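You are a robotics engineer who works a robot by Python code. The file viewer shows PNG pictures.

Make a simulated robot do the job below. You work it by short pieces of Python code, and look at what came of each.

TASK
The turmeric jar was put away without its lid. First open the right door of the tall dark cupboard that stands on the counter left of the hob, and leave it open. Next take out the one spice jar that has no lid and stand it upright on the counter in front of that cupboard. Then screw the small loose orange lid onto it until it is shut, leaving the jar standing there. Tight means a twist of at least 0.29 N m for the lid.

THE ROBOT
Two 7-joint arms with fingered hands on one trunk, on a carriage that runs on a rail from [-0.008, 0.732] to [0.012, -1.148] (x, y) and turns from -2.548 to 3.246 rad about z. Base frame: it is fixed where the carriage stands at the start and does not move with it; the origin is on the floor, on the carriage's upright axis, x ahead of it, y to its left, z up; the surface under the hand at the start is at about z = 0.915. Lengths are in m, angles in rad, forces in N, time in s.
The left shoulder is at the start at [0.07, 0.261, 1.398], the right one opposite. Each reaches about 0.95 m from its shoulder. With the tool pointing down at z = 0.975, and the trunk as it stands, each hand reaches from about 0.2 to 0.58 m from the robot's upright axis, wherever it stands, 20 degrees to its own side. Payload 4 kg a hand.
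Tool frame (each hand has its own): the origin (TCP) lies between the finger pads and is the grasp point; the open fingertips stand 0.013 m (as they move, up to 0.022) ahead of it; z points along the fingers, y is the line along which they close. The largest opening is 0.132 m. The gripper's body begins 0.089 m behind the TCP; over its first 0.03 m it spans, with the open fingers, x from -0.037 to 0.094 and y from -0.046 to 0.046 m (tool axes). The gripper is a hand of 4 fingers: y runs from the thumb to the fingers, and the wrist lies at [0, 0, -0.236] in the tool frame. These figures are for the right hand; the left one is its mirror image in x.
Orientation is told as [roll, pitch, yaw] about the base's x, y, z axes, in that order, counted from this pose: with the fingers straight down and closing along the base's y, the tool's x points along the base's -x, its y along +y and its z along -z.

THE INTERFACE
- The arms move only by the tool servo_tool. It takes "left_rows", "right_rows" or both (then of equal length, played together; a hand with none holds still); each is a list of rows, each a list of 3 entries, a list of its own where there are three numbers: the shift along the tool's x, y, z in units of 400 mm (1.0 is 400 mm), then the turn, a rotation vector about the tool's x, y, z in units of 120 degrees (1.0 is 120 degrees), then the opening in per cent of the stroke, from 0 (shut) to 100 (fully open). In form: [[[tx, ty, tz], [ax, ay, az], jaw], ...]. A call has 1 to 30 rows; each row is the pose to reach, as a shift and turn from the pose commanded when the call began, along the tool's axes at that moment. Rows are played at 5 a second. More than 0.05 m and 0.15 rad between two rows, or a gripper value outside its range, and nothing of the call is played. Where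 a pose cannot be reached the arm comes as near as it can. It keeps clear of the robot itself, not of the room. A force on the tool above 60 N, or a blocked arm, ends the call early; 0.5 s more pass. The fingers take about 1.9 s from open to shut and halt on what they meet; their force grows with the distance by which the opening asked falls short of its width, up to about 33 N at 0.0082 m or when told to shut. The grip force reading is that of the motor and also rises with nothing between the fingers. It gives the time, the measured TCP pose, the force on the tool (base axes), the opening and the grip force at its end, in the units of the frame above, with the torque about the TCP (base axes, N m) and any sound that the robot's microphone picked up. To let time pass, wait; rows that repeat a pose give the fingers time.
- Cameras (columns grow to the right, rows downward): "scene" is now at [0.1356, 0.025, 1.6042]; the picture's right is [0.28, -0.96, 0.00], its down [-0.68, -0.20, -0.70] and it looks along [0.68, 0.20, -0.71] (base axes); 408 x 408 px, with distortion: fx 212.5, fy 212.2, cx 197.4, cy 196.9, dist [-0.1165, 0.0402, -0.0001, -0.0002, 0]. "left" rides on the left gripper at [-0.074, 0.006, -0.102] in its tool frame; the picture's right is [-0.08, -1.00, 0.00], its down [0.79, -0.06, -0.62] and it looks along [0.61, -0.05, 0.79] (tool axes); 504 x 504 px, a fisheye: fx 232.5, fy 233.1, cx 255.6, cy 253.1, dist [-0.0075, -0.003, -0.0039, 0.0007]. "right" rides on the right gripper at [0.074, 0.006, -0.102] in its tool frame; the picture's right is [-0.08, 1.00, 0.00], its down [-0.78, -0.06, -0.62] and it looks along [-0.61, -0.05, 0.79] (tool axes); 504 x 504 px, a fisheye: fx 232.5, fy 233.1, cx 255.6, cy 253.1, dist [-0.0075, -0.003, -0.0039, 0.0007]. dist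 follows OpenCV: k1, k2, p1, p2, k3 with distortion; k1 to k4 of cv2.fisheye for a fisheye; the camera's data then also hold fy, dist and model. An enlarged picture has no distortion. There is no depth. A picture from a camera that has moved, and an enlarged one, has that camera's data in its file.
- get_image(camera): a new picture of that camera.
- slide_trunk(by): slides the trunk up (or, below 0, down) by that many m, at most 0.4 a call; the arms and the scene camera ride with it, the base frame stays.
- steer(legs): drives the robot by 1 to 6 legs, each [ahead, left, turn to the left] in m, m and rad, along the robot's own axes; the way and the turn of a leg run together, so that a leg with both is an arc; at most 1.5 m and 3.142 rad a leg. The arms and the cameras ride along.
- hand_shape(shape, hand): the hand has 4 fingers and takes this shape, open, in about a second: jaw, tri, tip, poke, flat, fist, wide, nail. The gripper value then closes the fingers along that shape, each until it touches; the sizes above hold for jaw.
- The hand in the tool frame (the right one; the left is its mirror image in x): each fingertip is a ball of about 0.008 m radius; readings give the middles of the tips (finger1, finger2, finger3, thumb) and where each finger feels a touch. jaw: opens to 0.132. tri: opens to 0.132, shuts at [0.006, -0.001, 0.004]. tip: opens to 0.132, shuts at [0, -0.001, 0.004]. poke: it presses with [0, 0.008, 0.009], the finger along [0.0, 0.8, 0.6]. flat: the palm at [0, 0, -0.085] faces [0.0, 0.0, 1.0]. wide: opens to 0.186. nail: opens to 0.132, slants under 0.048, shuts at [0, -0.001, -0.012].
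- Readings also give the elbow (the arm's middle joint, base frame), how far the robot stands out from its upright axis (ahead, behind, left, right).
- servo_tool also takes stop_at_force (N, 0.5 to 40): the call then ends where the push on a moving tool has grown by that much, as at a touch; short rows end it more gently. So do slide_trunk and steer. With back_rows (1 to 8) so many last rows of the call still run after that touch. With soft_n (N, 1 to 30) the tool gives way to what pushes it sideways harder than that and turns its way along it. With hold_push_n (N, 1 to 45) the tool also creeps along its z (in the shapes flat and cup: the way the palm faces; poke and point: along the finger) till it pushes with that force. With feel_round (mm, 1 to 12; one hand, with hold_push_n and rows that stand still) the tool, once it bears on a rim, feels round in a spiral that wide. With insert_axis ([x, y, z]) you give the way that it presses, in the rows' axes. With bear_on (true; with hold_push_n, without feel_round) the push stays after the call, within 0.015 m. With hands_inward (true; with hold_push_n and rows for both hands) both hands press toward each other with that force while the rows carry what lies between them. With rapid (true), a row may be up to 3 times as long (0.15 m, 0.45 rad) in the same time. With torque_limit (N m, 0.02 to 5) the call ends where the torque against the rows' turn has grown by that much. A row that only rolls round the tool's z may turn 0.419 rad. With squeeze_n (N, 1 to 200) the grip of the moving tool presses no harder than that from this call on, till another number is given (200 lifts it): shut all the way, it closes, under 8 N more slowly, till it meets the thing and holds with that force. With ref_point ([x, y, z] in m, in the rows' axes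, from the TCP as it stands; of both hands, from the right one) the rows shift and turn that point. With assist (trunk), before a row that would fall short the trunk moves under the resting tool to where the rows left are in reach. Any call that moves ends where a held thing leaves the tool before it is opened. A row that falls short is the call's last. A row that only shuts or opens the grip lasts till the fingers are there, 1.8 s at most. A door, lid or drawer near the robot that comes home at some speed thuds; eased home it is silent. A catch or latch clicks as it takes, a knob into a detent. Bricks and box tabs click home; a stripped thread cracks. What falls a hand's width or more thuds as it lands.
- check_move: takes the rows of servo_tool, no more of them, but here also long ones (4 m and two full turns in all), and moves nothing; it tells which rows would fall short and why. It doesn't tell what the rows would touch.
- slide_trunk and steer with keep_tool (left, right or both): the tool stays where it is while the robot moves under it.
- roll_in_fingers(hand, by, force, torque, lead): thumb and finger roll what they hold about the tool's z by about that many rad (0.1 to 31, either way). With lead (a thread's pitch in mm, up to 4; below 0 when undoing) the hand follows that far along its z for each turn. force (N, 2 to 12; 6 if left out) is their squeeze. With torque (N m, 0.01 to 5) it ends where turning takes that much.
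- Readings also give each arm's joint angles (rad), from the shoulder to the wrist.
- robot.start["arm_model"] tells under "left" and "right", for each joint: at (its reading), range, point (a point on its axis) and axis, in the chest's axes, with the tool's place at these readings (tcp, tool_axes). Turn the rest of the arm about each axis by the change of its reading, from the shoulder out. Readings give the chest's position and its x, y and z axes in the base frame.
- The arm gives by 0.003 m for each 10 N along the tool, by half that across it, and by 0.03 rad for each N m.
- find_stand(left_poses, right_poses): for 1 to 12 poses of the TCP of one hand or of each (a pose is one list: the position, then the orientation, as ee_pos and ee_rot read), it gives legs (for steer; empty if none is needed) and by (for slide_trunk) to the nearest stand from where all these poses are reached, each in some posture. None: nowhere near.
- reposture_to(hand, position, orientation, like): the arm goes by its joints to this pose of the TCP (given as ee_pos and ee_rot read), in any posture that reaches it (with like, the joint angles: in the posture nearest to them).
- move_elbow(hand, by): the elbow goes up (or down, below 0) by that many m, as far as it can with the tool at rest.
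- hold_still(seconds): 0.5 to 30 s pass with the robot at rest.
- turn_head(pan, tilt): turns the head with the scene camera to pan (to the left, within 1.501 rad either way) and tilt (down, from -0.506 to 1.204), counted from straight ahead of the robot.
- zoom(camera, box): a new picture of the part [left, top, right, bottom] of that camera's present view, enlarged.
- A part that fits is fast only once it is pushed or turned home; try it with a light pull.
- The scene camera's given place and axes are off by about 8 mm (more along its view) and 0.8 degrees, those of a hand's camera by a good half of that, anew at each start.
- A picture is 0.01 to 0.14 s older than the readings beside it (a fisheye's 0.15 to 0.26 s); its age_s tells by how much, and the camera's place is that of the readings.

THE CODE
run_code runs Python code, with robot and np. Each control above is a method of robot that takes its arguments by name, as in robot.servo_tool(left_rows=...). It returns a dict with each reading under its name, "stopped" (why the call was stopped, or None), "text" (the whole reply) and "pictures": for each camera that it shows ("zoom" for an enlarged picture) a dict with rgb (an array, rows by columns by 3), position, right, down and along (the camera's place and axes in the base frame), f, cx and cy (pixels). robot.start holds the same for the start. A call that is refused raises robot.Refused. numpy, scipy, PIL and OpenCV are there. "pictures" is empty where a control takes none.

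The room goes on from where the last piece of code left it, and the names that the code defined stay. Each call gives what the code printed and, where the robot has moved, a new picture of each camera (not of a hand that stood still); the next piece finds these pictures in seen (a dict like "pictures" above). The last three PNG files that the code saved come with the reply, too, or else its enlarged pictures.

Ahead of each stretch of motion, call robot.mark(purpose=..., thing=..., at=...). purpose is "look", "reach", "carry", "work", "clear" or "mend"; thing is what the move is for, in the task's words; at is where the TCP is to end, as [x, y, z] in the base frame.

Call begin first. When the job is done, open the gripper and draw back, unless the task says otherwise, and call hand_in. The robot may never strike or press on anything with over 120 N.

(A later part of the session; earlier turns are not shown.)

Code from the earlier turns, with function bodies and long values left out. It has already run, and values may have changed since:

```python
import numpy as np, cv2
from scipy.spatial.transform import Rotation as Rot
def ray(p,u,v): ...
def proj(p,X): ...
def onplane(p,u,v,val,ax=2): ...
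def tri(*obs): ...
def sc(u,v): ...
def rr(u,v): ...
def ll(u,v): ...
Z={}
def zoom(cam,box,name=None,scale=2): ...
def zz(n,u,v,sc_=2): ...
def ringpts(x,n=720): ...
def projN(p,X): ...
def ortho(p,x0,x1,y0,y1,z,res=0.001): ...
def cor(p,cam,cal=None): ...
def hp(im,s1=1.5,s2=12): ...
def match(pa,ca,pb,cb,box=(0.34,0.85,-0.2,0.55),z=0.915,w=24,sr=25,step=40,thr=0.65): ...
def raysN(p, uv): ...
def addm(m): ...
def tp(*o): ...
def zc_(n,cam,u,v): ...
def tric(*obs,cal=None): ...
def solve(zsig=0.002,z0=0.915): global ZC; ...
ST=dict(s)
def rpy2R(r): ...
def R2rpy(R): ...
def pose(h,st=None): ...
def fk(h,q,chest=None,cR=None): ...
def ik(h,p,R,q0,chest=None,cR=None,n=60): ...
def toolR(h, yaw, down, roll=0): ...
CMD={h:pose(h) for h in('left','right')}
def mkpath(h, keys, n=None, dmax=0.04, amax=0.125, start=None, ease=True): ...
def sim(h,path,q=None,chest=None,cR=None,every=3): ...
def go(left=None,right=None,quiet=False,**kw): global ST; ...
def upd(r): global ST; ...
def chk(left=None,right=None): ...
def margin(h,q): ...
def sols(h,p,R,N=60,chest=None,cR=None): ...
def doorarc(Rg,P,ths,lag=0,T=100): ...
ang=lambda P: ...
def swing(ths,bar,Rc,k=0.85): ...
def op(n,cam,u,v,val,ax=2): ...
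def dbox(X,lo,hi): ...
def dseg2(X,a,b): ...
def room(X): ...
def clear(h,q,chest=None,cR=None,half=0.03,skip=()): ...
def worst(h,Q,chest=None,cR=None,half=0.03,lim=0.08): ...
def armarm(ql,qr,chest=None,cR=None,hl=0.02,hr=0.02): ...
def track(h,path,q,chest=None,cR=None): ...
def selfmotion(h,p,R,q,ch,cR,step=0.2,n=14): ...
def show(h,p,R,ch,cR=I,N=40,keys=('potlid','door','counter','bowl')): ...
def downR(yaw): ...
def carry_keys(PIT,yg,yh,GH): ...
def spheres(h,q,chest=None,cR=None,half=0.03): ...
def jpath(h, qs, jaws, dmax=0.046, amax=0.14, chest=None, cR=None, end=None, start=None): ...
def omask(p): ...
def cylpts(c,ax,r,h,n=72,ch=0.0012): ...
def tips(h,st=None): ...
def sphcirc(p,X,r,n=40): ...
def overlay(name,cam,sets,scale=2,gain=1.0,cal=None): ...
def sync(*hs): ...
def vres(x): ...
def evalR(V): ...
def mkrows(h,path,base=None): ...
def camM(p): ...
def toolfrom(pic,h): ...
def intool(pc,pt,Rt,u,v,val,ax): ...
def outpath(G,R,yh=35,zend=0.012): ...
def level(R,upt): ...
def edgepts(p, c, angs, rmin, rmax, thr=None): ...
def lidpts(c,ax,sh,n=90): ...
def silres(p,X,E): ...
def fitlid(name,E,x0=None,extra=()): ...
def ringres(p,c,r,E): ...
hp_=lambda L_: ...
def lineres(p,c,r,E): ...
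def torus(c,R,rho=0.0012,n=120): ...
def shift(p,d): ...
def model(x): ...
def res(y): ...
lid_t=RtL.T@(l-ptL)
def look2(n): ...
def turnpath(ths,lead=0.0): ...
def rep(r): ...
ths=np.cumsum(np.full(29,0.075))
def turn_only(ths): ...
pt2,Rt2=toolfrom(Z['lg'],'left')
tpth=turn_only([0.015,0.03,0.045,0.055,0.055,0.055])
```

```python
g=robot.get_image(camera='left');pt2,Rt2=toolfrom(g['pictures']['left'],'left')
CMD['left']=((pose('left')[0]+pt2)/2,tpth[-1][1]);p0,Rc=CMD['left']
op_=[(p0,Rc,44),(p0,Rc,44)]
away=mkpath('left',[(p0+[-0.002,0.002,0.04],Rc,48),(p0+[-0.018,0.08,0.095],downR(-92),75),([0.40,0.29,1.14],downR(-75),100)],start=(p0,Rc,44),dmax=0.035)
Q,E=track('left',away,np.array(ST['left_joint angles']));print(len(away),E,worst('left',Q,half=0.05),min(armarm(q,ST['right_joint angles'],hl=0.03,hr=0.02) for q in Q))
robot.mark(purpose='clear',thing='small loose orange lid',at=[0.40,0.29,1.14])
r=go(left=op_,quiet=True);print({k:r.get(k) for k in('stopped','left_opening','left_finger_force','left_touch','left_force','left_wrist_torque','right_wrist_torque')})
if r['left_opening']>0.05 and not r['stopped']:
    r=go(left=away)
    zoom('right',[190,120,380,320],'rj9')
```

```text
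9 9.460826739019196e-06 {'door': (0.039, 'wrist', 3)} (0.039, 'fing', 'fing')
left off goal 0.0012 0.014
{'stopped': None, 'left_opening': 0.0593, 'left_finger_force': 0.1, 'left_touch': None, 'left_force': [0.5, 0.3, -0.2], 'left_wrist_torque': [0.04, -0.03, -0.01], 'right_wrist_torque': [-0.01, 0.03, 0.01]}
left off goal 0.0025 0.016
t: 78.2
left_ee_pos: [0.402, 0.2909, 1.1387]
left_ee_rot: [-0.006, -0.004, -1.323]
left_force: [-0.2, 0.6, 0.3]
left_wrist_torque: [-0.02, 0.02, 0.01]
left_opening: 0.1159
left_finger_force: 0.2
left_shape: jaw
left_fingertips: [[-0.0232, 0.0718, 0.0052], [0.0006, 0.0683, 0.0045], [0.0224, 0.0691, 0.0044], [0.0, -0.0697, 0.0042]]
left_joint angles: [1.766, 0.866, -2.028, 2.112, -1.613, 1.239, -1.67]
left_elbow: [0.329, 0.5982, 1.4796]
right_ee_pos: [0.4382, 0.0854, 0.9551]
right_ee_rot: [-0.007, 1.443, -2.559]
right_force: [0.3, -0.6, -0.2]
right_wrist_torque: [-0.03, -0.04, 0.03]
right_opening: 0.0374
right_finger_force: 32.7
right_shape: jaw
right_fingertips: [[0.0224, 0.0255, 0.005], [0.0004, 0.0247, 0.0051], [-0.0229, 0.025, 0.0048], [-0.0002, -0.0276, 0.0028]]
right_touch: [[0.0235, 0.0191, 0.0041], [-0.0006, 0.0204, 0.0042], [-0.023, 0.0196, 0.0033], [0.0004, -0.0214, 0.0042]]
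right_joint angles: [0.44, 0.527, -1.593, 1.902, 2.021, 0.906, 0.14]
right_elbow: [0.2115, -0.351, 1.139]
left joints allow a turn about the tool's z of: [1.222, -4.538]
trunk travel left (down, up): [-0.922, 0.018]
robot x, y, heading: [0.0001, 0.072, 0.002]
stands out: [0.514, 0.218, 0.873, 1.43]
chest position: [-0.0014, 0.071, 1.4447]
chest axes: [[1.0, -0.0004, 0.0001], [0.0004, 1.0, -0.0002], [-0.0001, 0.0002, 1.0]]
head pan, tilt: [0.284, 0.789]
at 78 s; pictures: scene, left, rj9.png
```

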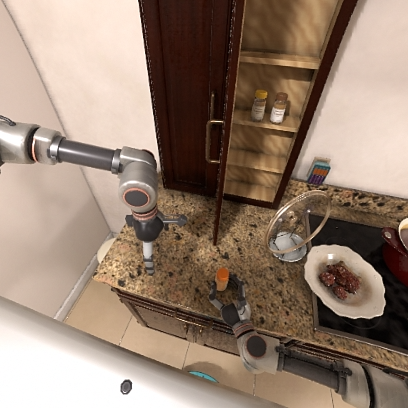

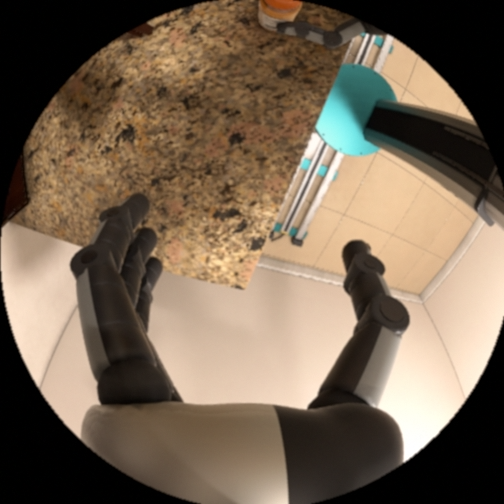

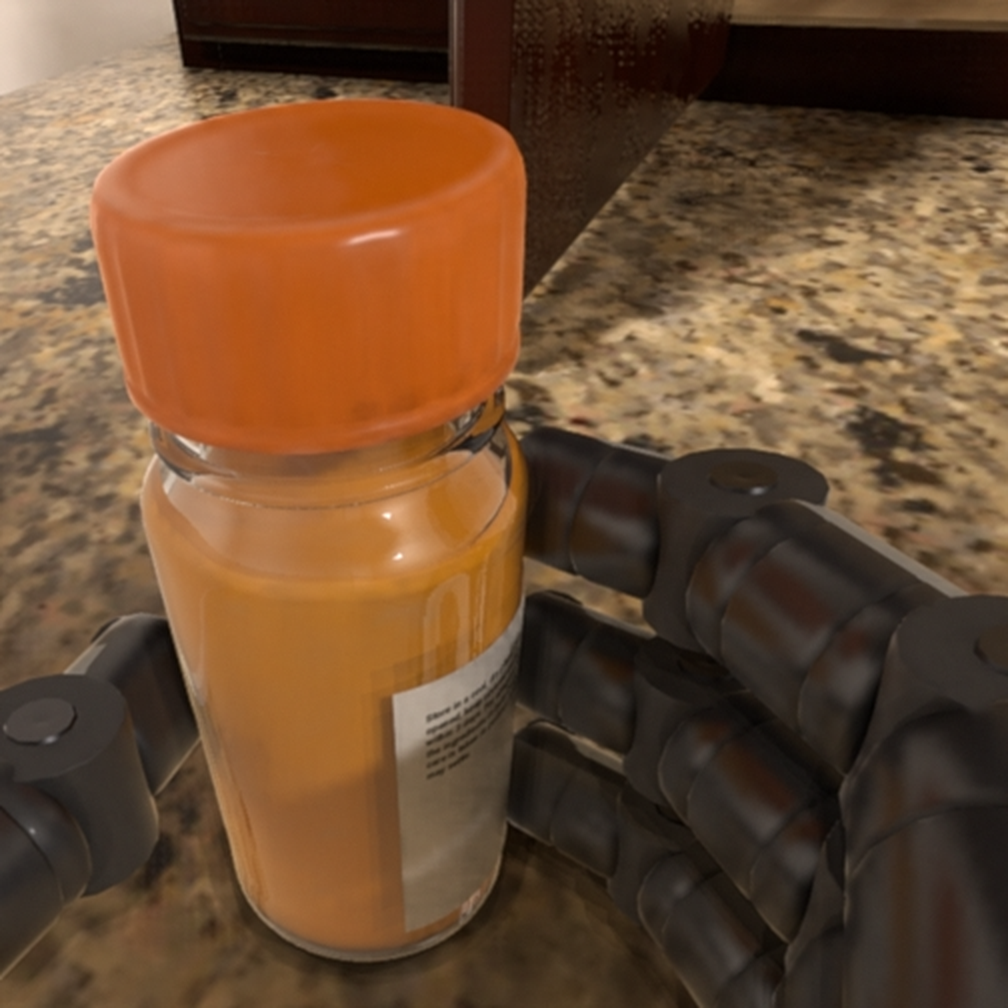

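```python
pm,Rm=toolfrom(Z['rj9'],'right');p0=(pm+pose('right')[0])/2;CMD['right']=(p0,Rm)
b=-Rm[:,2].copy();b[2]=0;b/=np.linalg.norm(b)
op_=[(p0,Rm,62),(p0,Rm,62)]
away=mkpath('right',[(p0+0.04*b+[0,0,0.008],Rm,80),(p0+0.085*b+[0.005,-0.02,0.04],Rm,100),(p0+0.105*b+[0.012,-0.065,0.11],Rm,100)],start=(p0,Rm,62),dmax=0.03)
Q,E=track('right',away,np.array(ST['right_joint angles']));print(len(away),E,Q[-1].round(2),worst('right',Q,half=0.066))
c_=robot.check_move(right_rows=mkrows('right',op_+away));print(c_['text'])
if 'every row is in reach' in c_['text']:
    robot.mark(purpose='clear',thing='turmeric jar',at=list(map(float,away[-1][0])))
    r=go(right=op_,quiet=True);print({k:r.get(k) for k in('stopped','right_opening','right_finger_force','right_touch','right_force')})
    if r['right_opening']>0.07 and not r['stopped']:
        r=go(right=away)
        zoom('scene',[150,70,340,320],'fin1')
        pr_=r['pictures']['right'];u,v=proj(cor(pr_,'right'),[0.44,0.088,0.965]);zoom('right',[u-70,v-70,u+70,v+70],'fin2')
```

```text
8 6.191627931276988e-06 [ 0.41  0.99 -1.64  2.43  1.99  0.97  0.07] {'counter': (0.011, 'fing', 0), 'bowl': (0.076, 'fing', 6)}
every row is in reach
right fingertips at the last pose, as now bent (base frame): [[0.384, -0.056, 1.087], [0.381, -0.057, 1.064], [0.379, -0.059, 1.042], [0.35, -0.014, 1.065]]
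right off goal 0.0008 0.003
{'stopped': None, 'right_opening': 0.0792, 'right_finger_force': 0.0, 'right_touch': None, 'right_force': [0.7, 0.3, 0.5]}
right off goal 0.0018 0.005
t: 82.7
left_ee_pos: [0.4021, 0.2904, 1.1385]
left_ee_rot: [-0.006, -0.003, -1.323]
left_force: [-0.3, 0.9, -0.3]
left_wrist_torque: [0.03, -0.03, 0.0]
left_opening: 0.1322
left_finger_force: 0.1
left_shape: jaw
left_fingertips: [[-0.0228, 0.0738, 0.0062], [0.0006, 0.0744, 0.005], [0.0231, 0.074, 0.0054], [0.0005, -0.0763, 0.0038]]
left_joint angles: [1.765, 0.864, -2.028, 2.11, -1.613, 1.237, -1.67]
left_elbow: [0.33, 0.5945, 1.4856]
right_ee_pos: [0.3628, -0.0395, 1.0661]
right_ee_rot: [-0.018, 1.443, -2.567]
right_force: [0.1, -1.5, -0.2]
right_wrist_torque: [-0.02, 0.03, 0.02]
right_opening: 0.1316
right_finger_force: 0.1
right_shape: jaw
right_fingertips: [[0.0231, 0.0745, 0.0051], [0.0, 0.0746, 0.0054], [-0.0234, 0.0735, 0.0053], [0.0004, -0.0746, 0.0042]]
right_joint angles: [0.394, 0.991, -1.623, 2.433, 1.988, 0.953, 0.073]
right_elbow: [0.1552, -0.4832, 1.2321]
right joints allow a turn about the tool's z of: [2.967, -3.142]
trunk travel left (down, up): [-0.922, 0.018]
robot x, y, heading: [0.0001, 0.072, 0.002]
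stands out: [0.514, 0.219, 0.873, 1.43]
chest position: [-0.0021, 0.0712, 1.4456]
chest axes: [[1.0, -0.0004, 0.0001], [0.0004, 1.0, 0.0001], [-0.0001, -0.0001, 1.0]]
head pan, tilt: [0.284, 0.789]
Traceback (most recent call last):
  File "code62", line 14, in <module>
    pr_=r['pictures']['right'];u,v=proj(cor(pr_,'right'),[0.44,0.088,0.965]);zoom('right',[u-70,v-70,u+70,v+70],'fin2')
        ~~~~~~~~~~~~~^^^^^^^^^
KeyError: 'right'
at 83 s; pictures: scene, right, left, fin1.png
```

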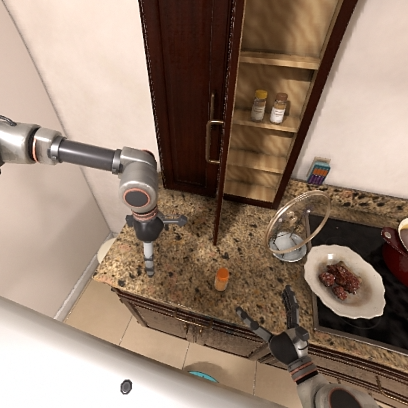

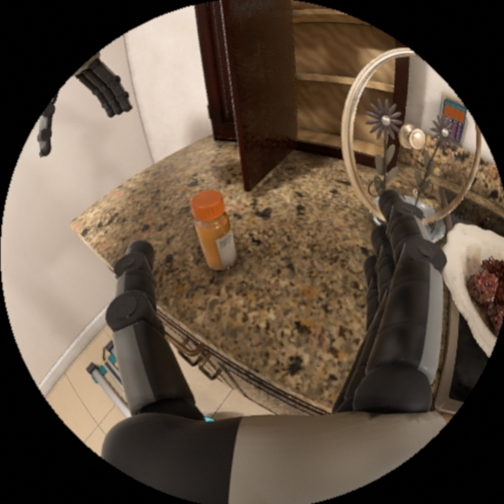

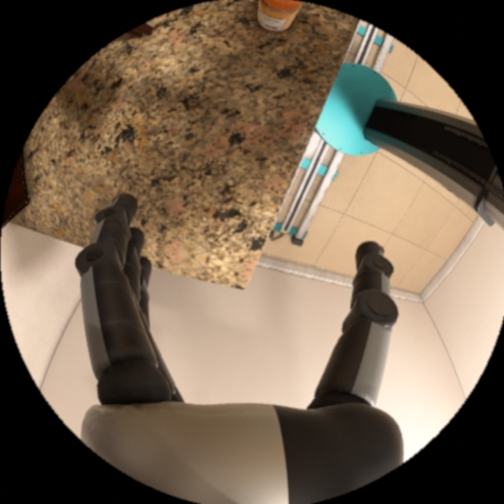

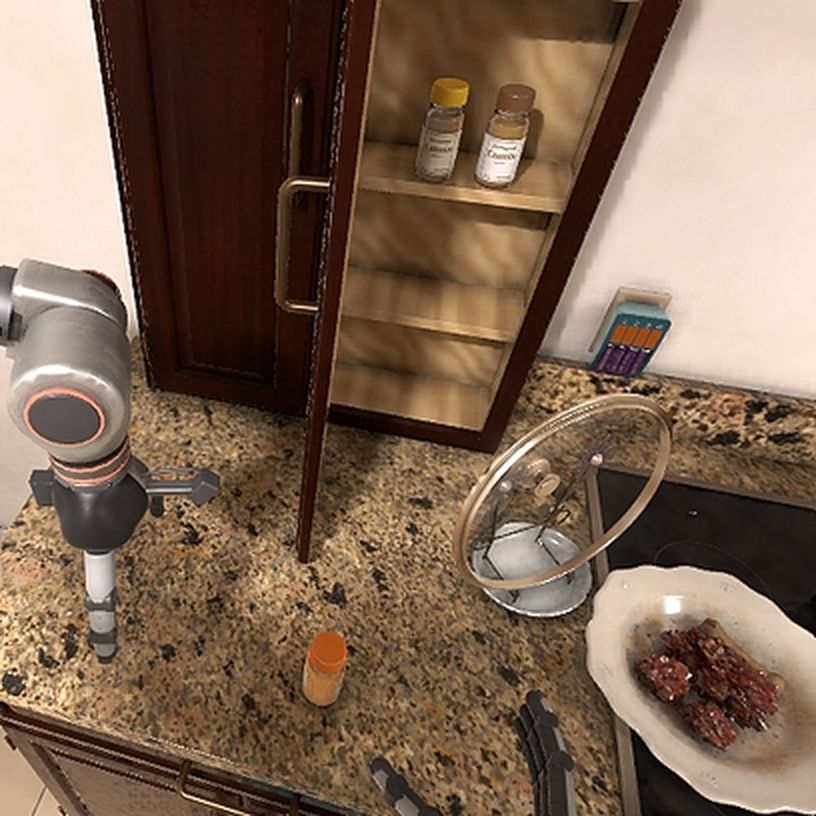

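```python
zoom('right',[160,175,270,285],'fin2')
print('door corner now',op('fin1','scene',307,562,0.9397))
```

```text
door corner now [0.5843 0.1373 0.9397]
at 83 s; pictures: fin2.png
```

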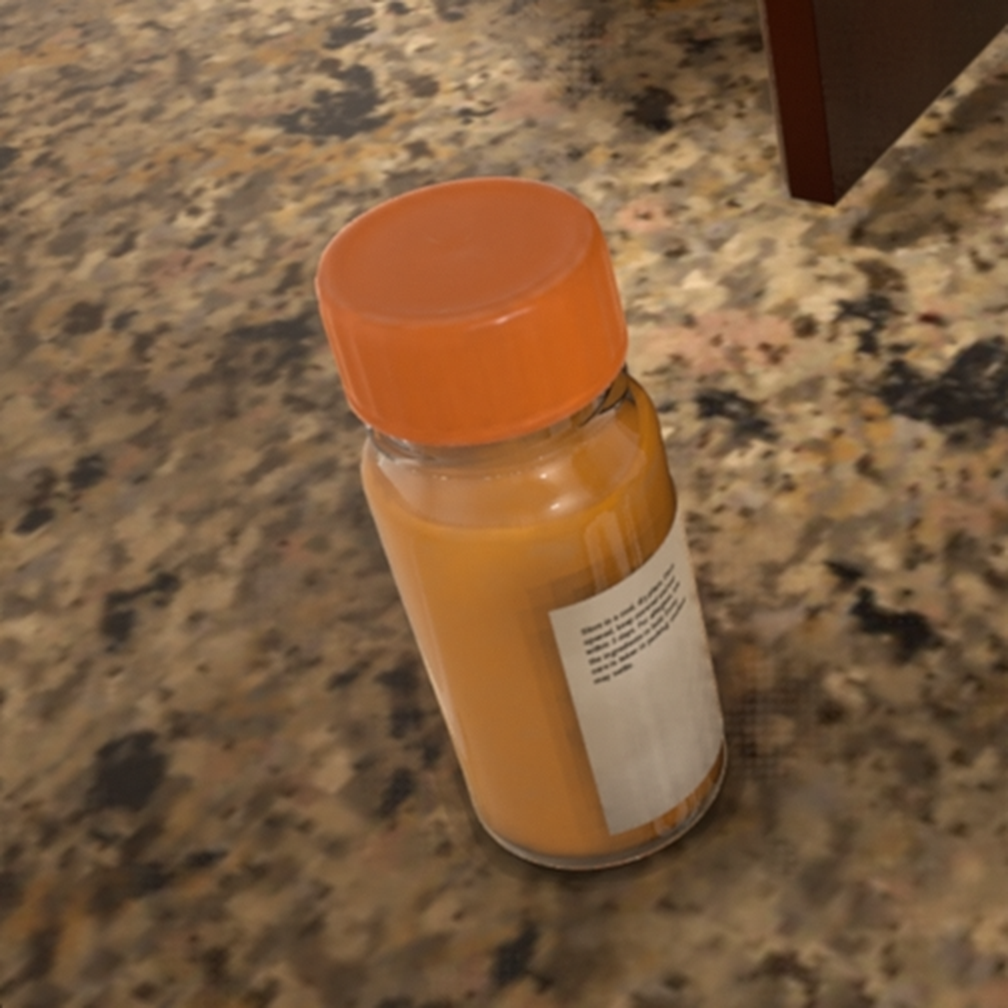

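Request:
hand_in()

```text
Handed in.
```

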